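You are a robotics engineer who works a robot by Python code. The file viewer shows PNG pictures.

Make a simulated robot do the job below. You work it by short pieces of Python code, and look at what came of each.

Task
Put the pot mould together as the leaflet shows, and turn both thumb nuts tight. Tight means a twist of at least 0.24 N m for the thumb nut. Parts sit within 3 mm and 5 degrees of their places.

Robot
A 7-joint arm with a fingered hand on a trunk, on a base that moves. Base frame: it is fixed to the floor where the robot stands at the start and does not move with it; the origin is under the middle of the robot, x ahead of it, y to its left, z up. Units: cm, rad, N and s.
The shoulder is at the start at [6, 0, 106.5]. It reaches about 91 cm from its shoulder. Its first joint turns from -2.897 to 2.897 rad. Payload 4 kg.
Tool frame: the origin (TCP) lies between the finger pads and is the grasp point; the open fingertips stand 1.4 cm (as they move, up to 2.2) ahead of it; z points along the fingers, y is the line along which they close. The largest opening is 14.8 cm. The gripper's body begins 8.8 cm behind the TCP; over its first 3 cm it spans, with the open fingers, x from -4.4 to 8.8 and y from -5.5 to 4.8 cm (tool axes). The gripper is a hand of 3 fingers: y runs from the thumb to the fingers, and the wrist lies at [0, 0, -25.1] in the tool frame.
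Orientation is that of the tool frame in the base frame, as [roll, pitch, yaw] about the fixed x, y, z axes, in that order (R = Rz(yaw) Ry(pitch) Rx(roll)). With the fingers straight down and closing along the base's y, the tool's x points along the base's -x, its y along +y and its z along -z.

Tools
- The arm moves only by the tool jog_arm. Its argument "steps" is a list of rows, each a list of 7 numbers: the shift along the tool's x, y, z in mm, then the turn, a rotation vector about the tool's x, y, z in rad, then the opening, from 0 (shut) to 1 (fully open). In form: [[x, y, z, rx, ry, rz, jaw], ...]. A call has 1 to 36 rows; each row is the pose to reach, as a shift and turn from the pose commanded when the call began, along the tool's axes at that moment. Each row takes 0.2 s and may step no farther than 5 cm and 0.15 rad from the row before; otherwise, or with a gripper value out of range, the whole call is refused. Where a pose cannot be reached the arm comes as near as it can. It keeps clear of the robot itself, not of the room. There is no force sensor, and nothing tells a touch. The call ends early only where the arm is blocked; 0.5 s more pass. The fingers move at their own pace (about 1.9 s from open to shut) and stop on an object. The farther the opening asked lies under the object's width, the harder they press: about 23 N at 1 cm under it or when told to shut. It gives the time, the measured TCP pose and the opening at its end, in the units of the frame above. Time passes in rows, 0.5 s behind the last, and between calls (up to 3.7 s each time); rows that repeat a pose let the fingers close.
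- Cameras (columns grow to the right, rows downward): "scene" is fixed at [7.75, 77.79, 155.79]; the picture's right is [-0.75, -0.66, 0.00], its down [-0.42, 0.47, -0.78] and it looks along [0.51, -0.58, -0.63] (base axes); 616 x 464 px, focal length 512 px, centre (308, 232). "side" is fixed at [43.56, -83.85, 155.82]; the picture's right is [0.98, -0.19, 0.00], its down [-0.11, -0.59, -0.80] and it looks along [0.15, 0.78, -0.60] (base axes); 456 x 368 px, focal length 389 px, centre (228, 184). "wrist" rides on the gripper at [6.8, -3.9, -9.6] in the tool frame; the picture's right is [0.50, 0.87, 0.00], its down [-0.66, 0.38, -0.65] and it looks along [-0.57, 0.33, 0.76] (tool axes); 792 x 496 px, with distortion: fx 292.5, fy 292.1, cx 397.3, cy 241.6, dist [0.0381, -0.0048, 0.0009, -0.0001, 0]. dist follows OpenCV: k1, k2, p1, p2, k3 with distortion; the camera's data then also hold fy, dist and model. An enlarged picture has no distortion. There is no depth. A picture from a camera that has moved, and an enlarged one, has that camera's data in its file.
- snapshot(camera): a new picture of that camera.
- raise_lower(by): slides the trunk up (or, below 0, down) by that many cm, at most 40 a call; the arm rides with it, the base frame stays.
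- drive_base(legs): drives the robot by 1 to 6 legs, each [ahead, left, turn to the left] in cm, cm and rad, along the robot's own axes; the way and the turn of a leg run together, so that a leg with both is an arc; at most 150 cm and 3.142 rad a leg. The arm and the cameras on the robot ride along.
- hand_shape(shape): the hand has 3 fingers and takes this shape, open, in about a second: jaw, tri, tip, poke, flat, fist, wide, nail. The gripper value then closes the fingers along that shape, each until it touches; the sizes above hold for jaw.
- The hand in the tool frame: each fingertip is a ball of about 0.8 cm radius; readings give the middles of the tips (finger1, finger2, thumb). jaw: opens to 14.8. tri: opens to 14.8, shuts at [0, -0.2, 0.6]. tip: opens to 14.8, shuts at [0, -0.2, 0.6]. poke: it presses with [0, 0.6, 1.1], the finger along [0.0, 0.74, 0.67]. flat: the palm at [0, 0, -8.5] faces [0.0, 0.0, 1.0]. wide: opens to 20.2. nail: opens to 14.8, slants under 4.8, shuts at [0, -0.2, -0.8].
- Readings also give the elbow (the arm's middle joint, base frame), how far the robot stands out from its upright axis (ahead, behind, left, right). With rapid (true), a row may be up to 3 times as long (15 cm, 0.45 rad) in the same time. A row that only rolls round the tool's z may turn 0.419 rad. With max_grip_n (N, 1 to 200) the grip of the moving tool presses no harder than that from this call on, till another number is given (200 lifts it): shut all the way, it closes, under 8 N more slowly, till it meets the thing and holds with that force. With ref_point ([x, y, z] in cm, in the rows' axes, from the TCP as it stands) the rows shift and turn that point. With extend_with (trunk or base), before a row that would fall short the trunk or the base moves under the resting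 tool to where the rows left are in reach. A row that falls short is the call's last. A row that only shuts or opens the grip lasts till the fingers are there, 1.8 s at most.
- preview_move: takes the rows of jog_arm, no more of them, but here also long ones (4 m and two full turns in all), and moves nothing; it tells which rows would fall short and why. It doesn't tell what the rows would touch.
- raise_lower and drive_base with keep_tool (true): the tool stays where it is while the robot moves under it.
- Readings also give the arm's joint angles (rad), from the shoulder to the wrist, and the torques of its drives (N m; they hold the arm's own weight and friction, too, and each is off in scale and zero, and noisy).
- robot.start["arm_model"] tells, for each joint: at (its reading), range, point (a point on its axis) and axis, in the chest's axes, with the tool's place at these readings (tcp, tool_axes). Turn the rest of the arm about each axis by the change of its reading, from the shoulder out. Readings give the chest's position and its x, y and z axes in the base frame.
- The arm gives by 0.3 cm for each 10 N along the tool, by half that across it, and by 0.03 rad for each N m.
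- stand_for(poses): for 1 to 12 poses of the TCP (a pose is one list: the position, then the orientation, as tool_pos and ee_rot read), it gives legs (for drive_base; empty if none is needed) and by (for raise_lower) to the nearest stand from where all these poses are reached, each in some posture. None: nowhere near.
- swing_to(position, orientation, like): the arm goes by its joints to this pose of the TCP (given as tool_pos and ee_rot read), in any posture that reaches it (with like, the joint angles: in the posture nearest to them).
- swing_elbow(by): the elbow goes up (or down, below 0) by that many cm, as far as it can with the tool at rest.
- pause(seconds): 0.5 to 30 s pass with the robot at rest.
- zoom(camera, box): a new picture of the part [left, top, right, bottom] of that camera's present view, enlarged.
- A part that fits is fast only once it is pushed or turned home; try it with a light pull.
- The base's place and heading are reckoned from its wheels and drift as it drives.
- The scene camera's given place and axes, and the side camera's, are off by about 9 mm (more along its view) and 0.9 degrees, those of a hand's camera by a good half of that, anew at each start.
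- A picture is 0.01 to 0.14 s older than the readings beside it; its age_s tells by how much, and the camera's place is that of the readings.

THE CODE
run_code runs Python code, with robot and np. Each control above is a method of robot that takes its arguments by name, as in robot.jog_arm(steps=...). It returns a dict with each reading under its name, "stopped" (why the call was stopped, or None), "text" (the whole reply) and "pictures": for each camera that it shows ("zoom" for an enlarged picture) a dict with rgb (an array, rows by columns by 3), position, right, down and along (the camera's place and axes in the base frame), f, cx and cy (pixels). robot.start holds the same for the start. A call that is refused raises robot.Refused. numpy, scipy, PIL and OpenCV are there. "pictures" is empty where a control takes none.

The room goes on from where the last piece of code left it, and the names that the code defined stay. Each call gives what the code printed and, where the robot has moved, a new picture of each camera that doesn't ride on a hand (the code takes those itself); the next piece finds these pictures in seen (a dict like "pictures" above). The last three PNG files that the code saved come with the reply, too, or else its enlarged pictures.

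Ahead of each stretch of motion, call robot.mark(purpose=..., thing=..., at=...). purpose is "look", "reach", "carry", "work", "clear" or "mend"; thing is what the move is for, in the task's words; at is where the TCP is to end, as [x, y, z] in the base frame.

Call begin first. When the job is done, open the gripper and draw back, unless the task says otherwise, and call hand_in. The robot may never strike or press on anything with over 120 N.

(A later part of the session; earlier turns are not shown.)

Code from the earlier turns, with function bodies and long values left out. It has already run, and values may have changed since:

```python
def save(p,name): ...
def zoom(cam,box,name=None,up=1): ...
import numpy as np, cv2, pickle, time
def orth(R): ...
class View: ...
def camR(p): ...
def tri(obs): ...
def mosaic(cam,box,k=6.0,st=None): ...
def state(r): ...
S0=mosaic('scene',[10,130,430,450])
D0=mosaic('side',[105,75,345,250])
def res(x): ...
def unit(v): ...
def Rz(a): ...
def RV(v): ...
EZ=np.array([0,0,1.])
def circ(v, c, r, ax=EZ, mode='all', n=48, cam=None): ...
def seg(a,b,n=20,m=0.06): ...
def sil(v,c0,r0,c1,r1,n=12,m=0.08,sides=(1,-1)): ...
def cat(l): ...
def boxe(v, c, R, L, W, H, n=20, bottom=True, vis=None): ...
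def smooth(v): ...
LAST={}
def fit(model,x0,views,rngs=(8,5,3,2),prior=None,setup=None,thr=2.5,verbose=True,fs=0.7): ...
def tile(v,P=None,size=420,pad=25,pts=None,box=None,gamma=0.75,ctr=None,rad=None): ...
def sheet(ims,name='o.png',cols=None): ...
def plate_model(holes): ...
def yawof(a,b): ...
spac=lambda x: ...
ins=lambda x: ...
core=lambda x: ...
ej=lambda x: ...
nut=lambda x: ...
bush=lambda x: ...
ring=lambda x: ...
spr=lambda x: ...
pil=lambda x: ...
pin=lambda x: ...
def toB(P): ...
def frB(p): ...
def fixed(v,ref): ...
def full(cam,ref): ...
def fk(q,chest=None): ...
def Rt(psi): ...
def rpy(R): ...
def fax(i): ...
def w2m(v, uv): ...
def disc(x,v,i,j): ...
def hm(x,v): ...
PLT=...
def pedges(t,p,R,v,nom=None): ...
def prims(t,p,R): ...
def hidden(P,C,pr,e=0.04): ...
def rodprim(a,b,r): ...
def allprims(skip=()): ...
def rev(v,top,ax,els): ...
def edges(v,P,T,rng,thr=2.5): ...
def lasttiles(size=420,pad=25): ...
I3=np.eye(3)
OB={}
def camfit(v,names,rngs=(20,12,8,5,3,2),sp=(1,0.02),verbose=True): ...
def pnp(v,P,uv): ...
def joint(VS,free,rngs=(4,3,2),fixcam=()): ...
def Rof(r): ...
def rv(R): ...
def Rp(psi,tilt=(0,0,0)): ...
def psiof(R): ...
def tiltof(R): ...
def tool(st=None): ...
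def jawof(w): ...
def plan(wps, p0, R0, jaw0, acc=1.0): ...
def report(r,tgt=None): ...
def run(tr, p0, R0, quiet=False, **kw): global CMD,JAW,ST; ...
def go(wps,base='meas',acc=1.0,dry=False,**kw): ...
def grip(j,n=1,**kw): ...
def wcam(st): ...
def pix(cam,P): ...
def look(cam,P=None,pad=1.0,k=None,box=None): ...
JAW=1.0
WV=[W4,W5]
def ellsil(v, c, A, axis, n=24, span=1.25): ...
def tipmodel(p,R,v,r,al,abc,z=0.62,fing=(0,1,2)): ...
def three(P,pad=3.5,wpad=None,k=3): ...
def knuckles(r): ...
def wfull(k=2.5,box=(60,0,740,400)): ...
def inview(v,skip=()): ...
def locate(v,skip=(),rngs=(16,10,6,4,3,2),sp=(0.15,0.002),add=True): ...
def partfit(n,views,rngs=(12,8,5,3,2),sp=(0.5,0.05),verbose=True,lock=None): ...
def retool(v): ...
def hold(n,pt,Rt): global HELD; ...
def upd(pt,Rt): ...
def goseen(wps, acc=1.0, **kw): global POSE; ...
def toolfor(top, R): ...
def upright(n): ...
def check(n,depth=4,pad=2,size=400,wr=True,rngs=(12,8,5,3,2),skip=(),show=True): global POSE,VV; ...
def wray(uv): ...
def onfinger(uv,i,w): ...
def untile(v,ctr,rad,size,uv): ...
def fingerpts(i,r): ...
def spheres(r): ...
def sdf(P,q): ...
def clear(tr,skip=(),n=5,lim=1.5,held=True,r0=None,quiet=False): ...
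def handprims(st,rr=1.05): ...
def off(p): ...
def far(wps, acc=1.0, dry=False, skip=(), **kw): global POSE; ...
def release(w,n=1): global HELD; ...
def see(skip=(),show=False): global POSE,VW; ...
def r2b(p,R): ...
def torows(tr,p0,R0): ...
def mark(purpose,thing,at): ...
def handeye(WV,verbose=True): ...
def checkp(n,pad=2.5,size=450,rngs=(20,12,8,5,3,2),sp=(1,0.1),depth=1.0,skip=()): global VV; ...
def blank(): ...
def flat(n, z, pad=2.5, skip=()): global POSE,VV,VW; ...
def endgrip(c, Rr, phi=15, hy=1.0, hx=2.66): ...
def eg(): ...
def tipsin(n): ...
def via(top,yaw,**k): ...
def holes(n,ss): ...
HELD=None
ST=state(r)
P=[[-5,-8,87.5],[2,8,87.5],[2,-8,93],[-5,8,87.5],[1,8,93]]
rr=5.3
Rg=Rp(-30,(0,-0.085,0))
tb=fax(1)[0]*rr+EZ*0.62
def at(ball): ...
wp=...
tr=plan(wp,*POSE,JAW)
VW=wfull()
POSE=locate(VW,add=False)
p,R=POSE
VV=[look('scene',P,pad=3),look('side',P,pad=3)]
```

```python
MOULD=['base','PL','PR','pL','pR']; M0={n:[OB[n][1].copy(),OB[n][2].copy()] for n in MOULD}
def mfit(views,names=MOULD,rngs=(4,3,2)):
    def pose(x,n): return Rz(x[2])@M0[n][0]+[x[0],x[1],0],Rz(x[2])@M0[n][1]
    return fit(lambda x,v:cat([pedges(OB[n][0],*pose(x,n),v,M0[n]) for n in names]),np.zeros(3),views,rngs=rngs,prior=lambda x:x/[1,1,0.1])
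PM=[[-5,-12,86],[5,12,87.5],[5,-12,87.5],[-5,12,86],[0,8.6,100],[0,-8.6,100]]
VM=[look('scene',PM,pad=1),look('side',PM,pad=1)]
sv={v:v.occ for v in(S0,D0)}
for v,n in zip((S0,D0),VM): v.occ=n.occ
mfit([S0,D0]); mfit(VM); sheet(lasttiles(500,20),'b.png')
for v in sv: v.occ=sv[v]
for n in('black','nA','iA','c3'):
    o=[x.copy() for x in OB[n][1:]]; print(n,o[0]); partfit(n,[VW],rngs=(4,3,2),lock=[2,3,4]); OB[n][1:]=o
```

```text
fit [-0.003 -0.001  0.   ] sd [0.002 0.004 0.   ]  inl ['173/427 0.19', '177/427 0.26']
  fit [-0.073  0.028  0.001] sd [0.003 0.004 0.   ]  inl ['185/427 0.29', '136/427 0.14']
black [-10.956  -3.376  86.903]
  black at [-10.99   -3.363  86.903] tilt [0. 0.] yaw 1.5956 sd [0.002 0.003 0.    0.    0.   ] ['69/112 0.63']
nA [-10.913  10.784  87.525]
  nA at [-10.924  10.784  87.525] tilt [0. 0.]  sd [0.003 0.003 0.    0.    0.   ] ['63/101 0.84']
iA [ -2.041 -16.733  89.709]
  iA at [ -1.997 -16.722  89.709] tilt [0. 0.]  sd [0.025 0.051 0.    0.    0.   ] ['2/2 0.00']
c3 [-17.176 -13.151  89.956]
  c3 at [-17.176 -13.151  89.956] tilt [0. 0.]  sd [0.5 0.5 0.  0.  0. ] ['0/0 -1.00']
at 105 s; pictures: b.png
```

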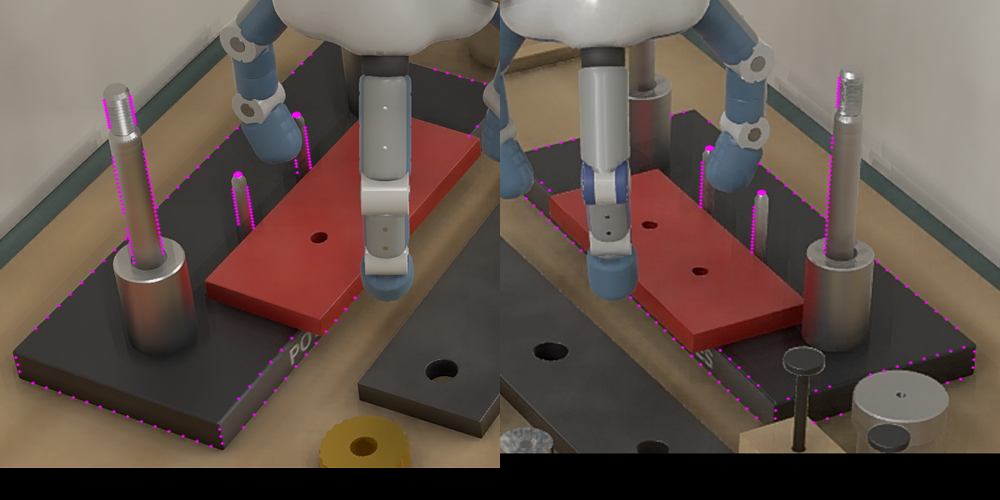

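```python
MP=np.array([-0.07,0.028,0.0007])
def mpos(u,z,d=0): return Rz(MP[2])@np.array([d,u,z],float)+[MP[0],MP[1],0]
ONM={}
def setm(x=None):
    global MP
    if x is not None: MP=np.array(x,float)
    for n in MOULD: OB[n][1]=Rz(MP[2])@M0[n][0]+[MP[0],MP[1],0]; OB[n][2]=Rz(MP[2])@M0[n][1]
    for n,(u,z,yaw) in ONM.items(): OB[n][1]=mpos(u,z); OB[n][2]=Rz(MP[2]+yaw)
ONM.update(spA=(-8.6,91.52,0),spB=(8.6,91.52,0)); setm()
POSE=locate(VW,add=False,skip=['spA','spB'])
Rg=Rp(-30.2,(0,-0.085,0))
g=np.array([-4.72,-0.35,0]); g[2]=88.40-(Rg@np.array(ST['fingertips'][1]))[2]-0.06
print(g,[g+Rg@t for t in np.array(ST['fingertips'])])
wp=[dict(p=g+[0,0,1.6],R=Rg,v=0.8,r=0.5),dict(p=g,v=0.5)]
clear(plan(wp,*POSE,JAW),n=8)
mark('reach','red plate',g)
goseen(wp)
flat('red',88.51,skip=['spA','spB']); tipsin('red')
```

```text
seen tcp [-6.067 -0.064 91.474] psi -30.48 tilt [ 0.001 -0.077] | minus reading [0.083 0.06  0.007] [-0.003  0.001 -0.006] minus cmd [0.058 0.136 0.061] inl 338/470 0.47 sd 0.009
[-4.72  -0.35  88.376] [array([-7.257,  4.31 , 87.537]), array([ 0.633, -0.456, 88.34 ]), array([-7.292, -4.951, 87.564])]
  clear (8 rows): ['base -0.06 f1.0@7', 'black 0.13 f2.0@7', 'red 0.16 f2.0@5', 'pR 0.69 f1.0@2', 'board 0.85 f0.0@7', 'pL 1.19 f1.0@0']
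t=107.0 tcp [-4.608 -0.532 88.417] psi -29.92 tilt [ 0.002 -0.092] w=8.99 q7=-1.40 | off cmd [ 0.162 -0.06   0.101] [-0.001 -0.005  0.002]
  red at [-3.369 -0.564 88.503] tilt [-0.002 -0.004] yaw -1.5759 sd [0.005 0.007 0.005 0.001 0.002] ['121/121 0.21', '120/121 0.12']
  seen tcp [-4.658 -0.479 88.379] psi -29.82 tilt [ 0.002 -0.091] | minus reading [-0.051  0.053 -0.039] [-0.001  0.001  0.002] minus cmd [ 0.112 -0.007  0.062] inl 250/298 0.41 sd 0.009
  tips at [[-7.23, 4.16, 87.53], [0.7, -0.54, 88.38], [-7.19, -5.1, 87.55]]
  tips in part [[-4.7, -3.88, -0.98], [-0.05, 4.06, -0.13], [4.56, -3.79, -0.96]]
at 107 s; pictures: scene, side, b.png
```

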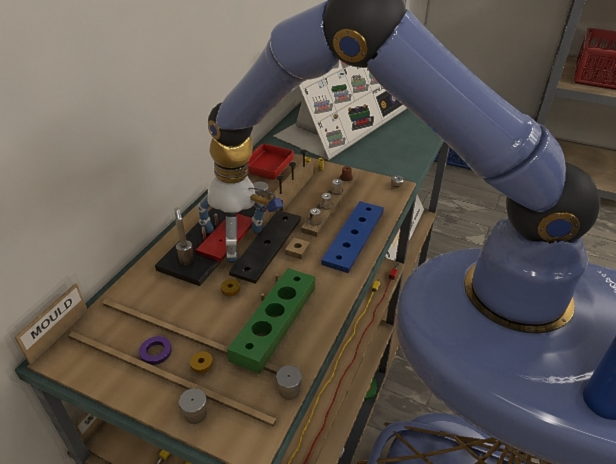

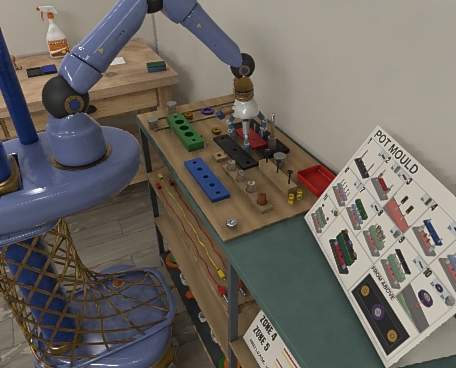

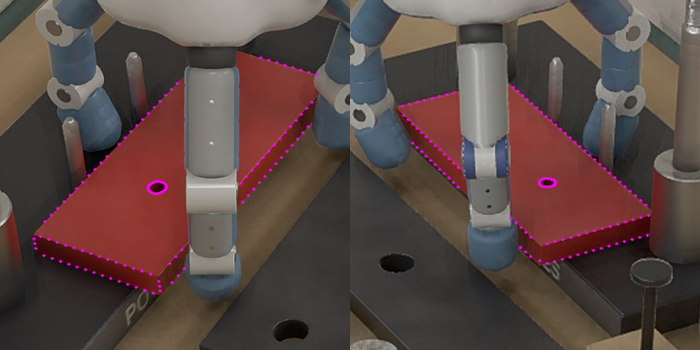

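```python
grip(0.0,max_grip_n=10); grip(0.0,2)
hold('red',*POSE)
checkp('red',skip=['spA','spB']); tipsin('red'); WV.pop(); print(ST['joint torques'])
```

```text
t=108.3 tcp [-4.631 -0.504 88.438] psi -29.92 tilt [ 0.001 -0.094] w=7.29 q7=-1.40 | off cmd [ 0.138 -0.032  0.121] [-0.002 -0.007  0.002]
   tips [[3.54, 1.92, 0.6], [-4.31, 2.5, 0.55], [-0.02, -4.41, 0.58]]
t=109.3 tcp [-4.84  -0.499 88.387] psi -29.92 tilt [ 0.001 -0.094] w=6.20 q7=-1.40 | off cmd [-0.07  -0.027  0.071] [-0.002 -0.007  0.002]
   tips [[2.73, 1.0, 0.48], [-4.25, 2.41, 0.57], [0.03, -3.77, 0.49]]
  in hand [-1.168  0.568 -0.013] tilt [-0.078  0.046]
  seen tcp [-4.704 -0.469 88.409] psi -29.82 tilt [ 0.003 -0.091] | minus reading [0.136 0.03  0.022] [0.002 0.003 0.002] minus cmd [0.066 0.003 0.093] inl 132/198 0.60 sd 0.008
  red at [-3.169 -0.575 88.517] tilt [-0.    -0.001] yaw -1.5661 sd [0.004 0.003 0.004 0.001 0.001] ['103/109 0.55', '93/100 0.36', '90/108 0.40']
  in hand [-1.388  0.67   0.033] tilt [-0.077  0.048]
  tips in part [[-2.34, -3.35, -0.75], [-0.08, 3.38, -0.23], [3.14, -3.39, -0.78]]
[-0.43, -11.78, -3.43, -4.55, 0.17, -0.35, -0.07]
at 109 s; pictures: scene, side, b.png
```

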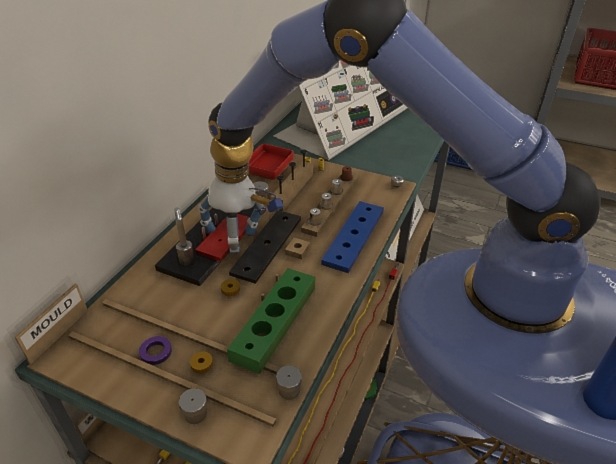

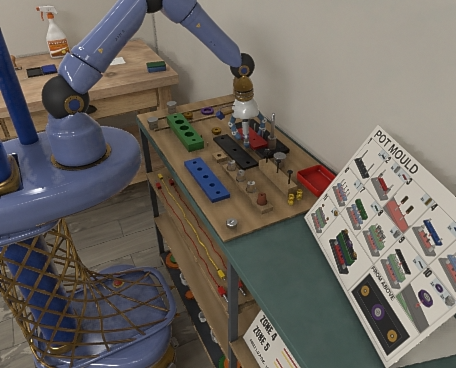

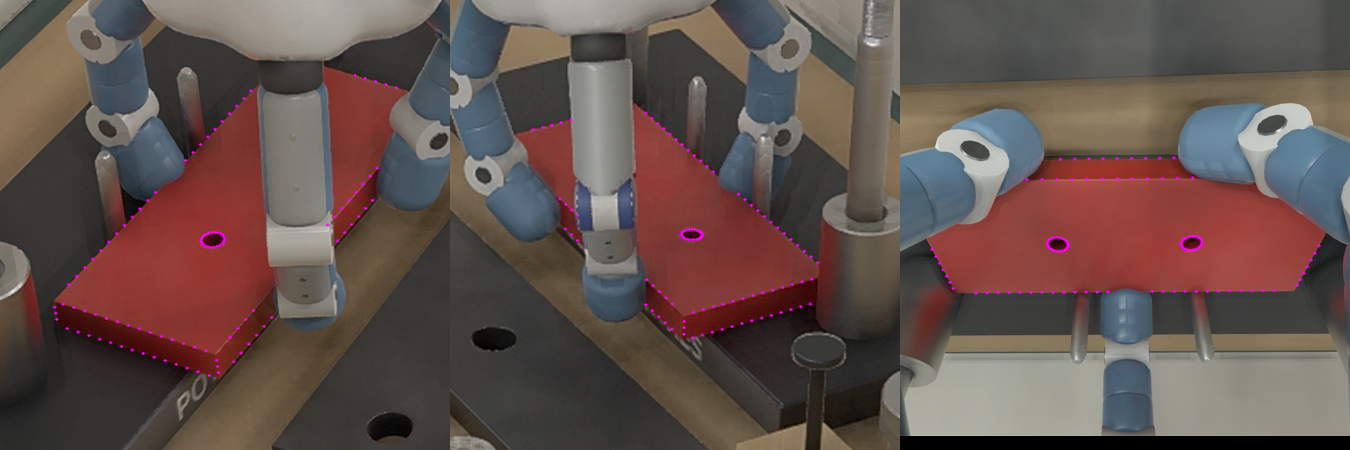

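```python
mark('carry','red plate',[-1.5,0.1,88.4])
c=OB['red'][1].copy()
wp=[via(c+[-0.35,0.25,0.6],-90,v=0.8,r=0.3),via([-3.4,0,93.1],-90,v=1.8,r=0.7),via(mpos(0,92.75),-90,v=1.5)]
clear(plan(wp,*POSE,JAW))
goseen(wp); print(ST['fingertips'])
checkp('red',skip=['spA','spB']); tipsin('red'); holes('red',(-2.275,2.275)); print(OB['pL'][1],OB['pR'][1])
```

```text
clear (8 rows): ['pR 0.26 held@2', 'pL 0.26 held@2', 'spA 0.27 held@0', 'base 0.50 f1.0@0', 'spB 0.60 held@7']
t=111.4 tcp [-1.699  0.13  92.566] psi -30.44 tilt [-0.002 -0.088] w=5.97 q7=-1.33 | off cmd [-0.05   0.004  0.028] [-0.004 -0.002 -0.003]
[[2.48, 0.9, 0.51], [-4.35, 2.52, 0.58], [0.01, -3.36, 0.53]]
  seen tcp [-1.606  0.173 92.622] psi -30.49 tilt [-0.    -0.088] | minus reading [0.092 0.044 0.056] [ 0.002 -0.    -0.001] minus cmd [0.043 0.047 0.084] inl 100/135 0.48 sd 0.024
  red at [ 0.05  -0.03  92.664] tilt [ 0.014 -0.001] yaw -1.5600 sd [0.005 0.003 0.004 0.001 0.001] ['87/98 0.55', '84/93 0.40', '90/103 0.28']
  in hand [-1.53   0.661  0.104] tilt [-0.082  0.032]
  tips in part [[-2.26, -3.27, -0.73], [-0.14, 3.4, -0.18], [2.66, -3.34, -0.68]]
  hole mouths below [[0.027, 2.259, 91.717], [0.076, -2.291, 91.652]]
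[-0.072  2.304 91.285] [-0.069 -2.249 91.284]
at 111 s; pictures: scene, side, b.png
```

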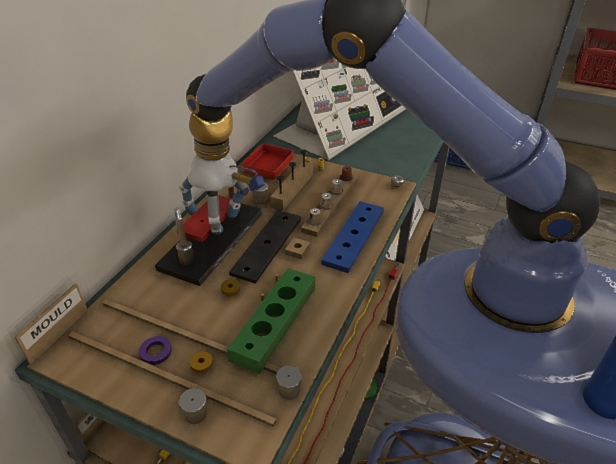

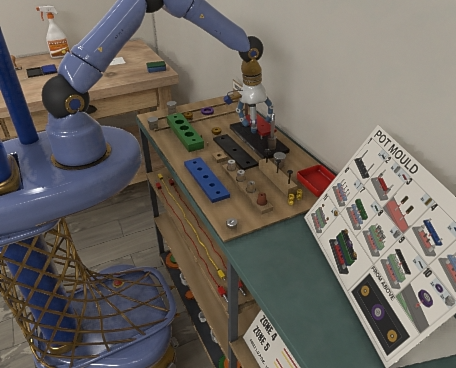

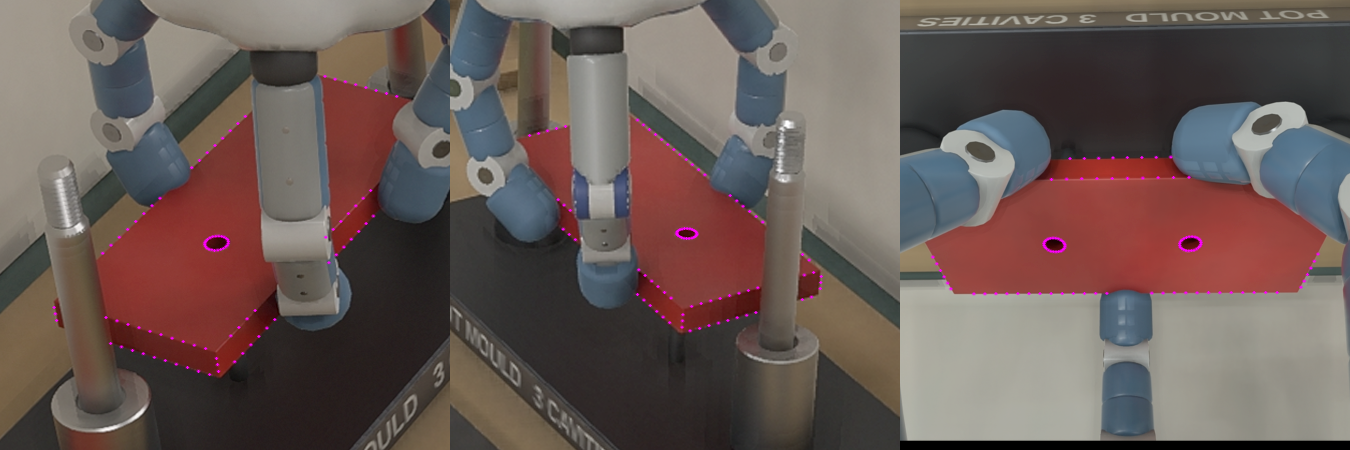

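```python
c3v=OB['red'][1].copy(); R3=OB['red'][2].copy()
partfit('red',VV[:2],rngs=(3,2))
OB['red'][1]=(OB['red'][1]+c3v)/2; OB['red'][2]=orth(OB['red'][2]+R3); hold('red',*POSE)
yw=-90+np.degrees(MP[2])
goseen([via(mpos(0,92.45),yw,v=0.3,r=0.1),via(mpos(0,91.3),yw,v=0.5),via(mpos(0,89.15),yw,v=0.8)]); print(ST['fingertips'],ST['joint torques'])
checkp('red',skip=['spA','spB'],rngs=(30,20,12,8,5,3,2)); tipsin('red')
```

```text
red at [ 0.018 -0.021 92.668] tilt [ 0.015 -0.004] yaw -1.5604 sd [0.006 0.007 0.005 0.001 0.002] ['95/99 0.21', '83/94 0.26']
  in hand [-1.514  0.657  0.101] tilt [-0.082  0.03 ]
t=113.3 tcp [-1.705  0.109 89.052] psi -30.96 tilt [-0.013 -0.082] w=5.98 q7=-1.33 | off cmd [ 0.054 -0.095  0.029] [ 0.     0.002 -0.003]
[[2.45, 0.84, 0.46], [-4.35, 2.52, 0.58], [0.01, -3.36, 0.53]] [-0.03, -13.69, -3.94, -5.52, 0.2, -0.22, 0.0]
  seen tcp [-1.67   0.258 89.046] psi -30.88 tilt [-0.012 -0.079] | minus reading [ 0.035  0.149 -0.006] [0.001 0.003 0.001] minus cmd [0.089 0.054 0.023] inl 108/162 0.47 sd 0.012
  red at [ 0.006  0.068 89.086] tilt [0.009 0.004] yaw -1.5709 sd [0.005 0.003 0.004 0.001 0.001] ['69/76 0.34', '74/78 0.20', '72/88 0.26']
  in hand [-1.535  0.695  0.096] tilt [-0.082  0.024]
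  tips in part [[-2.15, -3.31, -0.69], [-0.12, 3.38, -0.21], [2.7, -3.36, -0.66]]
at 113 s; pictures: scene, side, b.png
```

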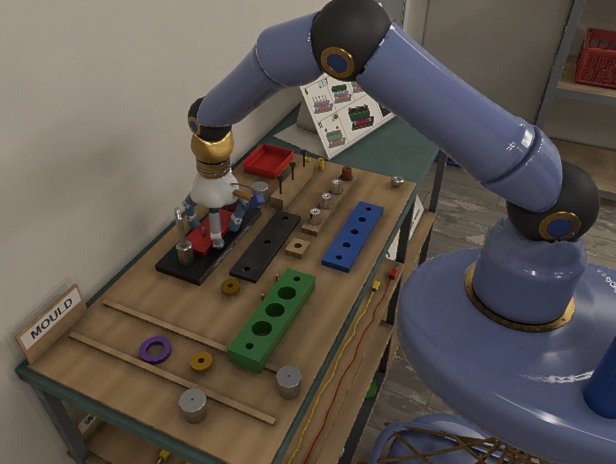

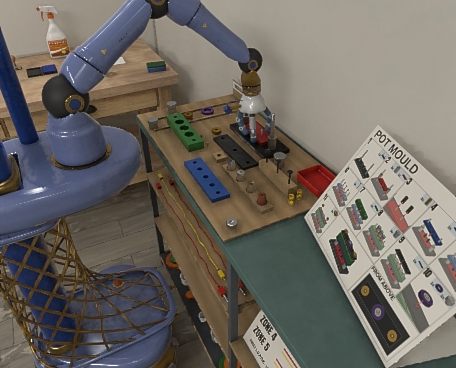

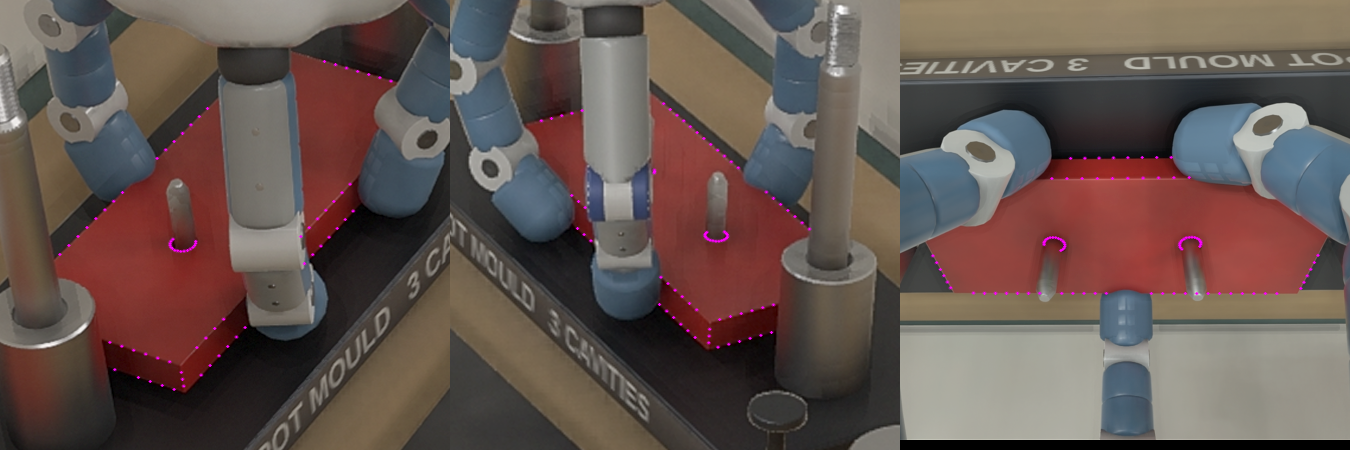

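```python
def bestpsi(g,w,skip,psis=np.arange(-240,31,5),tilt=(0,0,0),top=6,dz=(0,1.5,4)):
    global HELD
    h=HELD; HELD=None; out=[]
    for ps in psis: out.append((round(float(clear([(np.asarray(g)+[0,0,z],Rp(ps,tilt),jawof(w)) for z in dz],skip=skip,quiet=True,lim=3)),2),int(ps)))
    HELD=h; print(' '.join('%d:%.2f'%(b,a) for a,b in out if a>max(out)[0]-0.3)); return out
gz=88.98
o=bestpsi(np.r_[OB['sn'][1][:2],gz],2.2,['sn'])
o=bestpsi(np.r_[OB['sf'][1][:2],gz],2.2,['sn','sf'])
blank()
```

```text
-230:-0.06 -180:0.00 -175:0.18 -170:0.05 -60:-0.11 -55:0.10 -50:0.05
-235:-0.02 -230:0.20 -225:0.03 -120:-0.03 -115:0.14 -110:0.21 -105:0.03 5:-0.02 10:0.21 15:0.03
at 113 s; pictures: b.png
```

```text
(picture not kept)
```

```python
mark('clear','red plate',POSE[0]+[0,0,6])
release(9.0)
ONM['red']=(0,88.51,-np.pi/2); setm()
g=np.r_[OB['sn'][1][:2],gz]; PS=-177
clear([(g,Rp(PS),jawof(2.0))],n=6)
mark('reach','spring',g)
p=POSE[0]
wp=[dict(p=p+[-0.3,0,5.0],v=2.5,r=1.5),dict(p=[-8.5,-3,97.5],R=Rp(-55),jaw=jawof(2.0),r=4),dict(p=[-10,-29,97.5],R=Rp(-160),r=3),dict(p=g+[0,0,5.5],R=Rp(PS),r=2),dict(p=g+[0,0,2.0],v=1.5)]
far(wp,dry=True); blank()
```

```text
t=115.9 tcp [-1.735  0.19  89.254] psi -30.90 tilt [-0.009 -0.083] w=9.10 q7=-1.33 | off cmd [ 0.024 -0.013  0.231] [ 0.004  0.    -0.002]
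   tips [[4.68, 2.73, 0.58], [-4.68, 2.75, 0.62], [0.0, -5.27, 0.58]]
  clear (1 rows): ['ejb 0.15 f2.0@0', 'sn 0.18 f2.0@0', 'sf 0.35 f0.0@0', 'e1 0.62 k2@0']
  clear (27 rows): ['red 0.55 f0.0@0', 'base 0.64 f0.0@0', 'e1 1.06 f2.1@26', 'sn 1.10 f1.0@26', 'ejb 1.11 f2.0@26']
at 116 s; pictures: scene, side, b.png
```

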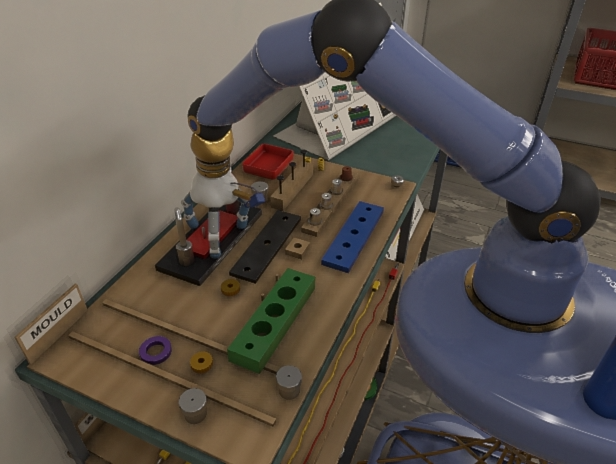

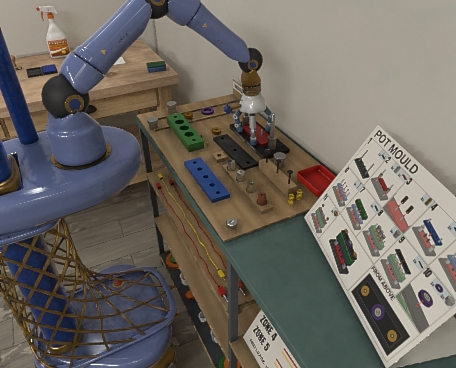

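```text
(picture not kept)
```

```python
far(wp)
PM=[[-5,-12,86],[5,12,87.5],[5,-12,87.5],[-5,12,86],[0,8.6,100],[0,-8.6,100]]
def mould(show=True,parts=()):
    global VM
    VM=[look('scene',PM,pad=1),look('side',PM,pad=1)]
    x=mfit(VM); setm(x)
    for n in parts: 
        o=OB[n][1].copy(); partfit(n,VM,rngs=(8,5,3,2)); print('    off its seat',OB[n][1]-o)
    setm()
    if show: sheet([tile(v,ctr=np.array([0,0,92.5]),rad=13,size=500) for v in VM],'b.png')
mould(parts=['red','spA','spB'])
see(show=True); print('miss',POSE[0]-g-[0,0,2])
```

```text
clear (27 rows): ['red 0.55 f0.0@0', 'base 0.64 f0.0@0', 'e1 1.06 f2.1@26', 'sn 1.10 f1.0@26', 'ejb 1.11 f2.0@26']
t=121.6 tcp [ -9.23  -34.023  90.867] psi -176.83 tilt [0.003 0.004] w=1.98 q7=0.45 | off cmd [0.082 0.105 0.05 ] [0.003 0.004 0.003]
  fit [-0.061  0.03   0.002] sd [0.002 0.003 0.   ]  inl ['303/427 0.20', '264/427 0.23']
  red at [-0.017  0.061 88.533] tilt [-0.    -0.009] yaw -1.5696 sd [0.004 0.005 0.005 0.001 0.001] ['144/147 0.21', '145/145 0.07']
    off its seat [0.043 0.031 0.023]
  spA at [-0.013 -8.62  91.559] tilt [0.007 0.002]  sd [0.008 0.009 0.008 0.006 0.005] ['43/51 0.35', '59/72 0.34']
    off its seat [ 0.033 -0.049  0.039]
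  spB at [-0.069  8.633 91.573] tilt [-0.008  0.002]  sd [0.009 0.008 0.008 0.005 0.005] ['47/52 0.51', '53/57 0.22']
    off its seat [0.006 0.003 0.053]
  seen tcp [ -9.246 -34.172  90.849] psi -176.82 tilt [0.001 0.002] | minus reading [-0.017 -0.148 -0.018] [-0.002 -0.002  0.   ] minus cmd [ 0.065 -0.043  0.032] inl 342/405 0.39 sd 0.005
miss [ 0.166 -0.074 -0.131]
at 122 s; pictures: scene, side, b.png, a.png
```

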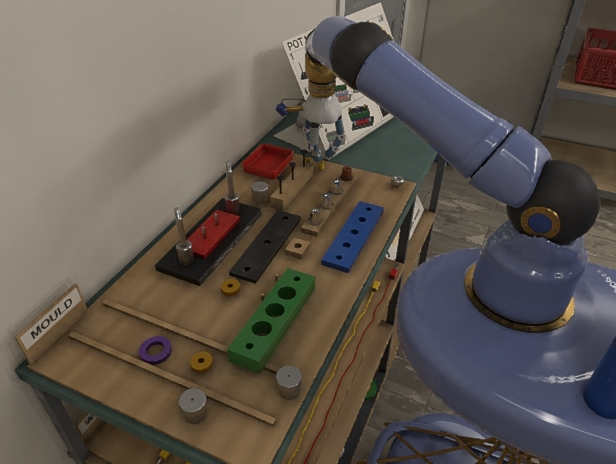

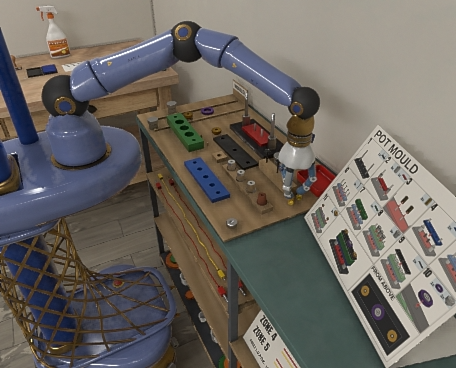

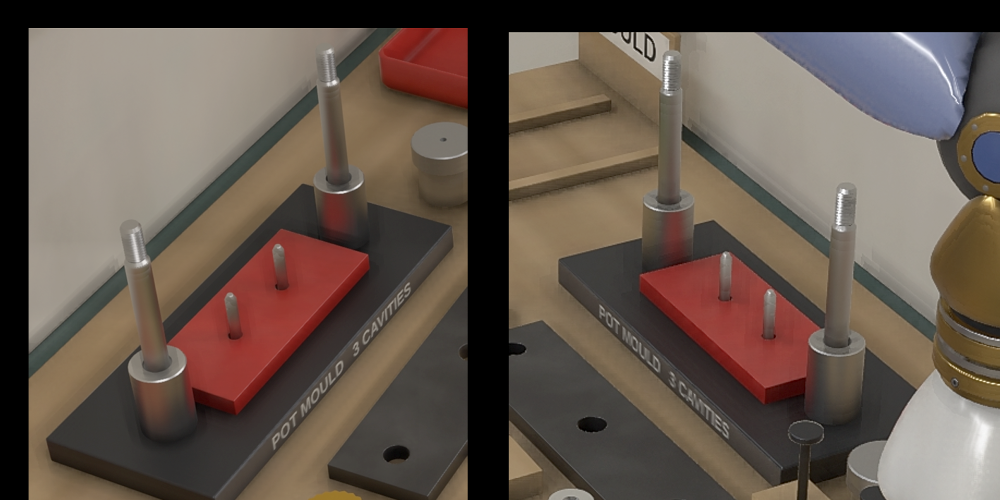

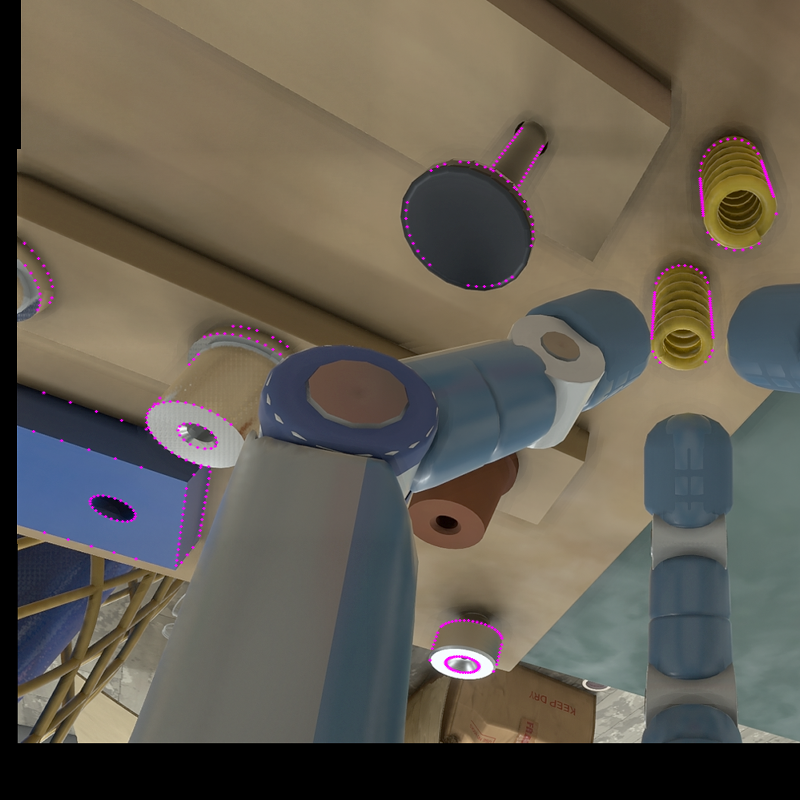

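```python
def refine(n):
    o=OB[n][1].copy(); partfit(n,[VW],rngs=(5,3,2),lock=[2,3,4],verbose=False); print('  %s by hand camera'%n,OB[n][1]-o,LAST['sd'][:2],len(LAST['rr'][0]))
    if np.linalg.norm(OB[n][1]-o)>0.12 or len(LAST['rr'][0])<20: OB[n][1]=o
def descend(n,gz,ps,v=0.7):
    g=np.r_[OB[n][1][:2],gz]; dz=POSE[0][2]-gz
    goseen([dict(p=g+[0,0,max(dz-0.5,0.5)],R=Rp(ps),v=0.6,r=0.25),dict(p=g,v=v)])
    see(); print('  miss',POSE[0]-g); return g
def around(rad=3.5,size=330,dz=-1,name='b.png'):
    p=POSE[0]+[0,0,dz]; vs=[look('scene',[p],pad=rad),look('side',[p],pad=rad),VW]
    sheet([tile(v,ctr=p,rad=rad,size=size) for v in vs],name); return vs
refine('sn'); g=descend('sn',gz,PS); around()
```

```text
sn by hand camera [ 0.002 -0.002 -0.   ] [0.007 0.005] 53
t=123.1 tcp [ -9.406 -34.091  89.1  ] psi -177.29 tilt [0.002 0.001] w=1.98 q7=0.44 | off cmd [ 0.066 -0.032  0.153] [ 0.003  0.004 -0.002]
  seen tcp [ -9.477 -34.152  89.048] psi -177.33 tilt [0.002 0.002] | minus reading [-0.071 -0.061 -0.053] [-0.001  0.    -0.001] minus cmd [-0.005 -0.093  0.1  ] inl 314/384 0.41 sd 0.004
  miss [-0.066 -0.051  0.068]
at 123 s; pictures: scene, side, b.png
```

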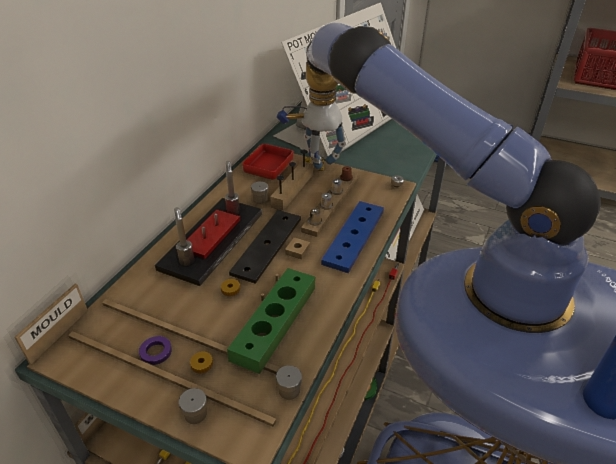

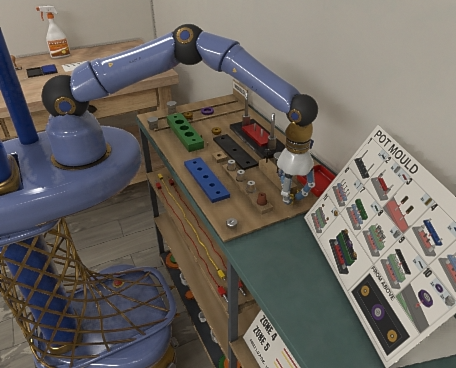

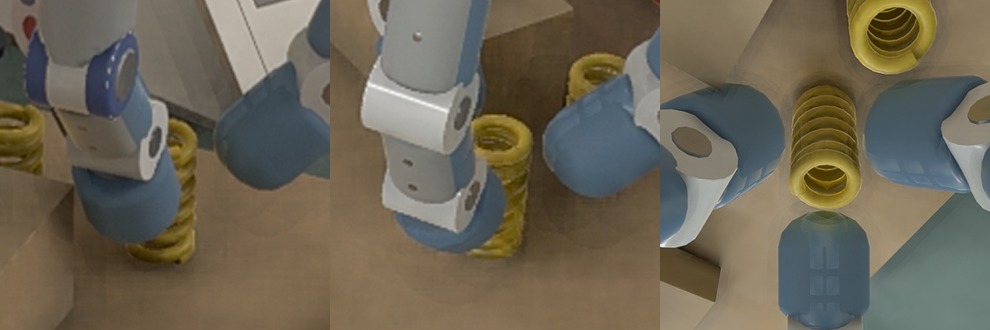

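```python
def close(n,F,shift=(0,0,0),wait=0):
    global POSE
    p,R=POSE; q=p+np.asarray(shift,float); tr=[(q,R,JAW)] if np.abs(shift).max()>0.03 else []
    run(tr+[(q,R,0.0)]*(1+wait),p,R,max_grip_n=F); POSE=(q,R); print('   tips',ST['fingertips'])
close('sn',5,(0.05,0.04,-0.15))
see(skip=['sn']); hold('sn',*POSE); vs=around(); partfit('sn',vs,rngs=(6,4,3,2)); hold('sn',*POSE)
```

```text
t=124.3 tcp [ -9.394 -34.084  88.818] psi -177.29 tilt [0.002 0.001] w=1.11 q7=0.44 | off cmd [ 0.028 -0.065  0.02 ] [ 0.003  0.004 -0.002]
   tips [[1.12, 0.59, 0.64], [-1.17, 0.7, 0.66], [0.03, -1.29, 0.6]]
  seen tcp [ -9.499 -34.096  88.87 ] psi -177.31 tilt [0.003 0.001] | minus reading [-0.105 -0.012  0.052] [ 0.001 -0.    -0.   ] minus cmd [-0.077 -0.077  0.072] inl 248/314 0.34 sd 0.004
  in hand [0.088 0.008 0.021] tilt [-0.001 -0.003]
  sn at [ -9.565 -34.03   88.91 ] tilt [ 0.003 -0.013]  sd [0.013 0.015 0.01  0.008 0.007] ['24/27 0.35', '18/27 0.33', '8/15 0.67']
  in hand [-0.063 -0.069 -0.04 ] tilt [-0.014 -0.001]
at 124 s; pictures: scene, side, b.png
```

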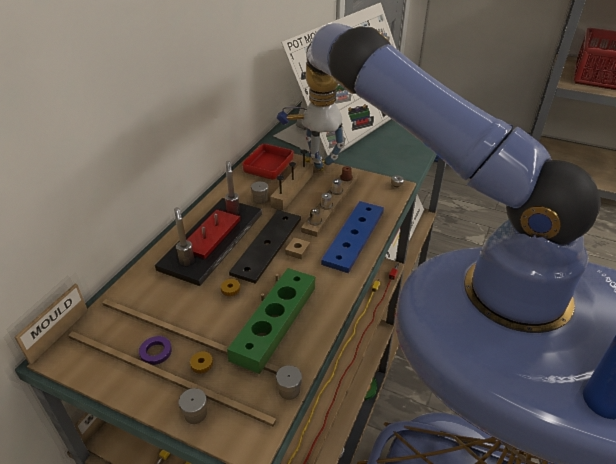

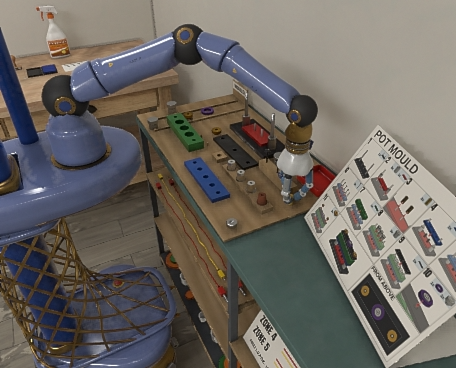

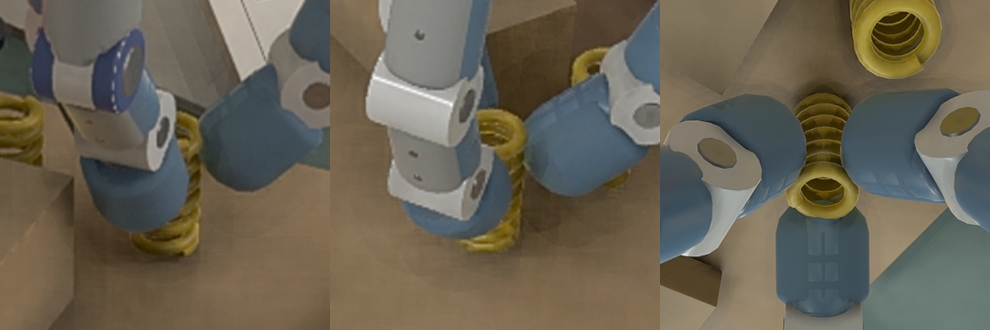

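```python
HELD=('sn',np.array([0,-0.02,0.0]),Rp(0).T@I3); upd(*POSE)
def hover(top,ps):
    R=Rp(ps); return np.asarray(top,float)-R@HELD[1],R
h,Rh=hover(mpos(2.277,94.75),-90)
mark('carry','spring',h-[0,0,3.2])
p=POSE[0]
wp=[dict(p=p+[0,0,4.5],v=2,r=1.5),dict(p=[-10.5,-31.5,98.3],R=Rp(-168),r=2.5),dict(p=[-7.5,-4,98],R=Rp(-100),r=4),dict(p=h+[0,0,1.3],R=Rh,r=1.2),dict(p=h,v=1)]
far(wp)
def checkr(n,depth,pad=1.5,size=330,rngs=(10,6,4,3,2),skip=(),k=4):
    global VV
    see(skip=[n]+list(skip)); p=OB[n][1]; P=[p,p-[0,0,depth+1.5]]
    w=look('wrist',P,pad=pad,k=k); w.pos,w.R=VW.pos.copy(),VW.R.copy(); w.rs=1.8
    VV=[look('scene',P,pad=pad),look('side',P,pad=pad),w]
    partfit(n,VV,rngs=rngs); hold(n,*POSE)
    c=OB[n][1]-[0,0,depth*0.6]; PP=[LAST['model'](LAST['x'],v)[0][m[2]] for v,m in zip(VV,LAST['M'])]
    sheet([tile(v,P_,size,ctr=c,rad=max(depth*0.7,2.6)) for v,P_ in zip(VV,PP)],'b.png')
    b=OB[n][1]-OB[n][2][:,2]*depth; print('  bottom',b); return b
b=checkr('sn',2.92); print(b-OB['pL'][1])
```

```text
clear (21 rows): ['sf 0.63 f0.0@0', 'ejb 0.66 f2.0@0', 'e1 0.74 k2@0', 'board 0.78 held@0', 'pL 0.95 held@20']
t=128.6 tcp [-0.267  2.416 94.765] psi -90.03 tilt [-0.     0.001] w=1.16 q7=-0.32 | off cmd [-0.046  0.125  0.19 ] [ 0.     0.001 -0.001]
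  seen tcp [-0.139  2.382 94.687] psi -90.01 tilt [-0.004 -0.002] | minus reading [ 0.128 -0.034 -0.078] [-0.004 -0.003  0.   ] minus cmd [0.082 0.091 0.112] inl 562/758 0.54 sd 0.006
  sn at [-0.146  2.288 94.746] tilt [0.041 0.002]  sd [0.016 0.025 0.014 0.01  0.007] ['20/23 0.42', '22/28 0.49', '16/16 0.23']
  in hand [-0.094 -0.007 -0.059] tilt [-0.045  0.003]
  bottom [-0.151  2.409 91.829]
[-0.087  0.103  0.544]
at 129 s; pictures: scene, side, b.png
```

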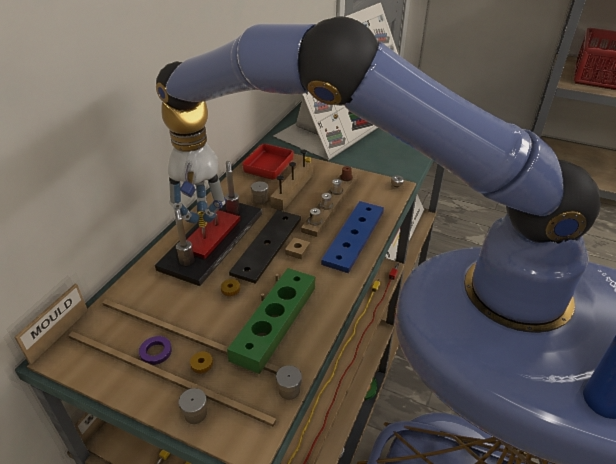

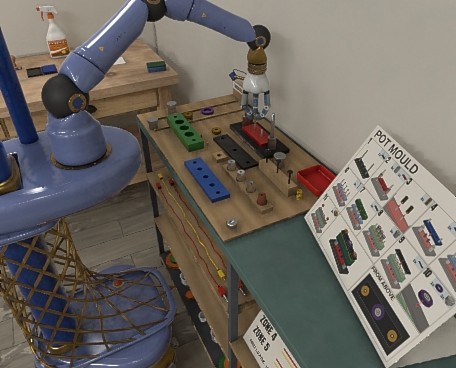

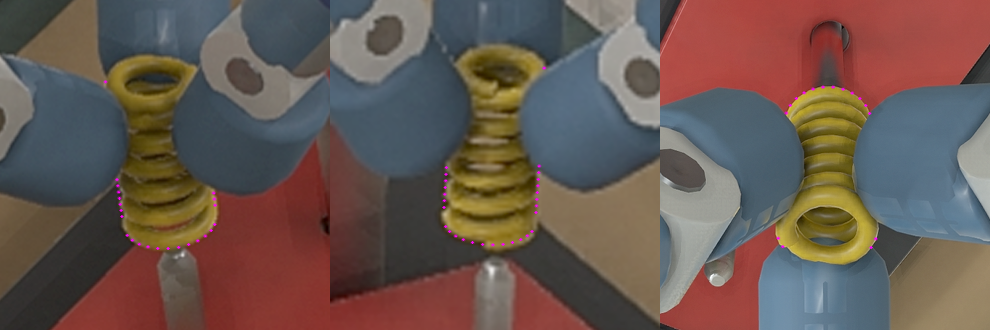

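```python
def lower(sh,ztop,n,z1=0.35,z2=1.5,v2=0.9,R=None):
    p=POSE[0]+np.r_[sh,0]; dz=ztop-OB[n][1][2]
    wp=[dict(p=p-[0,0,z1],v=0.35,r=0.1,R=R),dict(p=p-[0,0,z2],v=0.5),dict(p=p+[0,0,dz],v=v2)]
    goseen([w for w in wp if w is wp[-1] or w['p'][2]>p[2]+dz+0.1]); print('  ',ST['fingertips'],ST['joint torques'])
lower([0.085,-0.07],91.52,'sn')
b=checkr('sn',2.92)
```

```text
t=130.2 tcp [-0.328  2.2   91.312] psi -90.15 tilt [-0.    -0.003] w=1.17 q7=-0.33 | off cmd [-0.188 -0.032 -0.036] [ 0.    -0.003 -0.003]
   [[1.17, 0.53, 0.57], [-1.2, 0.56, 0.54], [0.03, -1.29, 0.6]] [-0.08, -12.77, -5.04, -3.96, 0.13, -0.06, -0.08]
  seen tcp [-0.12   2.278 91.384] psi -90.07 tilt [-0.002 -0.004] | minus reading [0.208 0.077 0.071] [-0.002 -0.001  0.001] minus cmd [0.02  0.046 0.035] inl 352/550 0.66 sd 0.005
  sn at [-0.108  2.189 91.451] tilt [0.017 0.002]  sd [0.017 0.027 0.012 0.011 0.007] ['21/22 0.23', '22/27 0.34', '13/14 0.15']
  in hand [-0.089  0.012 -0.067] tilt [-0.019  0.007]
  bottom [-0.115  2.239 88.531]
at 130 s; pictures: scene, side, b.png
```

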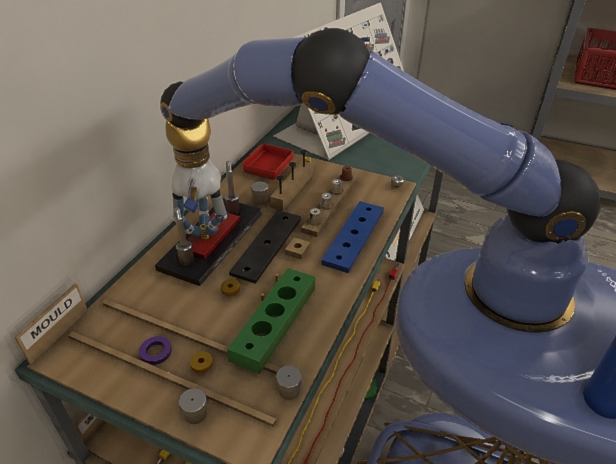

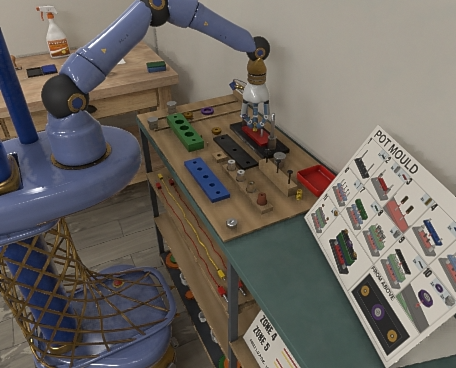

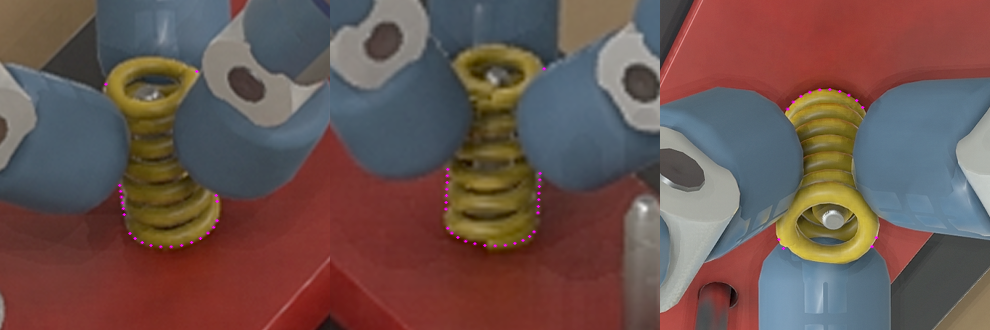

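```python
def setm(x=None):
    global MP
    if x is not None: MP=np.array(x,float)
    for n in MOULD: OB[n][1]=Rz(MP[2])@M0[n][0]+[MP[0],MP[1],0]; OB[n][2]=Rz(MP[2])@M0[n][1]
    for n,e in ONM.items(): OB[n][1]=mpos(e[0],e[1],e[3] if len(e)>3 else 0); OB[n][2]=Rz(MP[2]+e[2])
def keep(n,z=None):
    q=Rz(-MP[2])@(OB[n][1]-[MP[0],MP[1],0]); R=OB[n][2]
    ONM[n]=(q[1],q[2] if z is None else z,(np.arctan2(R[1,0],R[0,0])-MP[2]) if OB[n][0] in PLT else 0,q[0])
def mould(show=True,parts=(),rad=13,ctr=(0,0,92.5),size=450,names=MOULD,lock=None):
    global VM
    VM=[look('scene',PM,pad=1),look('side',PM,pad=1)]
    x=mfit(VM,names); setm(x)
    for n in parts: 
        nom=mpos(*SEAT[n]); partfit(n,VM,rngs=(8,5,3,2),lock=lock); print('    off its seat',OB[n][1]-nom); keep(n,SEAT[n][1])
    setm()
    if show: sheet([tile(v,ctr=np.array(ctr,float),rad=rad,size=size) for v in VM],'b.png')
SEAT=dict(spA=(-8.6,91.52),spB=(8.6,91.52),red=(0,88.51),sn=(2.277,91.44),sf=(-2.277,91.44),blue=(0,92.93),green=(0,95.92),black=(0,98.12))
ONM.update(red=(0.031,88.51,-np.pi/2-0.001,0.043),spA=(-8.649,91.52,0,0.033)); keep('sn',91.44); setm()
mark('clear','spring',POSE[0]+[0,0,4])
release(2.0)
g=np.r_[OB['sf'][1][:2],88.9]; PS=-112
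clear([(g,Rp(PS),jawof(2.0))],n=6)
mark('reach','spring',g)
p=POSE[0]
wp=[dict(p=p+[0,0,4.0],v=2,r=1.5),dict(p=[-7.5,-3,96.5],r=3),dict(p=[-8,-20,96.8],r=3,R=Rp(PS)),dict(p=g+[0,0,7.3],r=2),dict(p=g+[0,0,2.0],v=1.5)]
if clear(far(wp,dry=True),quiet=True)>0.1: far(wp)
mould(parts=['sn'],lock=[3,4])
see(); print('miss',POSE[0]-g-[0,0,2])
```

```text
t=131.3 tcp [-0.194  2.383 91.373] psi -90.20 tilt [-0.001 -0.001] w=1.88 q7=-0.33 | off cmd [-0.054  0.151  0.024] [-0.001 -0.001 -0.004]
   tips [[1.43, 0.87, 0.59], [-1.58, 0.83, 0.52], [-0.02, -1.65, 0.59]]
  clear (1 rows): ['sf 0.18 f2.0@0', 'ejb 0.26 f0.0@0']
  clear (20 rows): ['sn 0.20 f1.0@0', 'pL 0.78 f0.0@0', 'ejb 0.99 f0.0@19', 'sf 1.00 f2.0@19', 'PL 1.32 k0@2']
  clear (20 rows): ['sn 0.20 f1.0@0', 'pL 0.78 f0.0@0', 'ejb 0.99 f0.0@19', 'sf 1.00 f2.0@19', 'PL 1.32 k0@2']
t=135.6 tcp [ -6.293 -33.372  90.734] psi -112.09 tilt [-0.003 -0.   ] w=2.00 q7=-0.53 | off cmd [-0.119 -0.045 -0.078] [-0.003  0.    -0.002]
  fit [-0.062  0.03   0.002] sd [0.002 0.003 0.   ]  inl ['276/427 0.25', '248/427 0.24']
  sn at [-0.126  2.215 91.472] tilt [ 0. -0.]  sd [0.005 0.006 0.011 0.    0.   ] ['54/54 0.33', '50/54 0.27']
    off its seat [-0.06  -0.092  0.032]
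  seen tcp [ -6.165 -33.573  90.378] psi -112.17 tilt [-0.002  0.003] | minus reading [ 0.129 -0.201 -0.357] [ 0.     0.003 -0.001] minus cmd [ 0.01  -0.246 -0.435] inl 76/93 0.44 sd 0.015
miss [ 0.054 -0.18  -0.522]
at 136 s; pictures: scene, side, b.png
```

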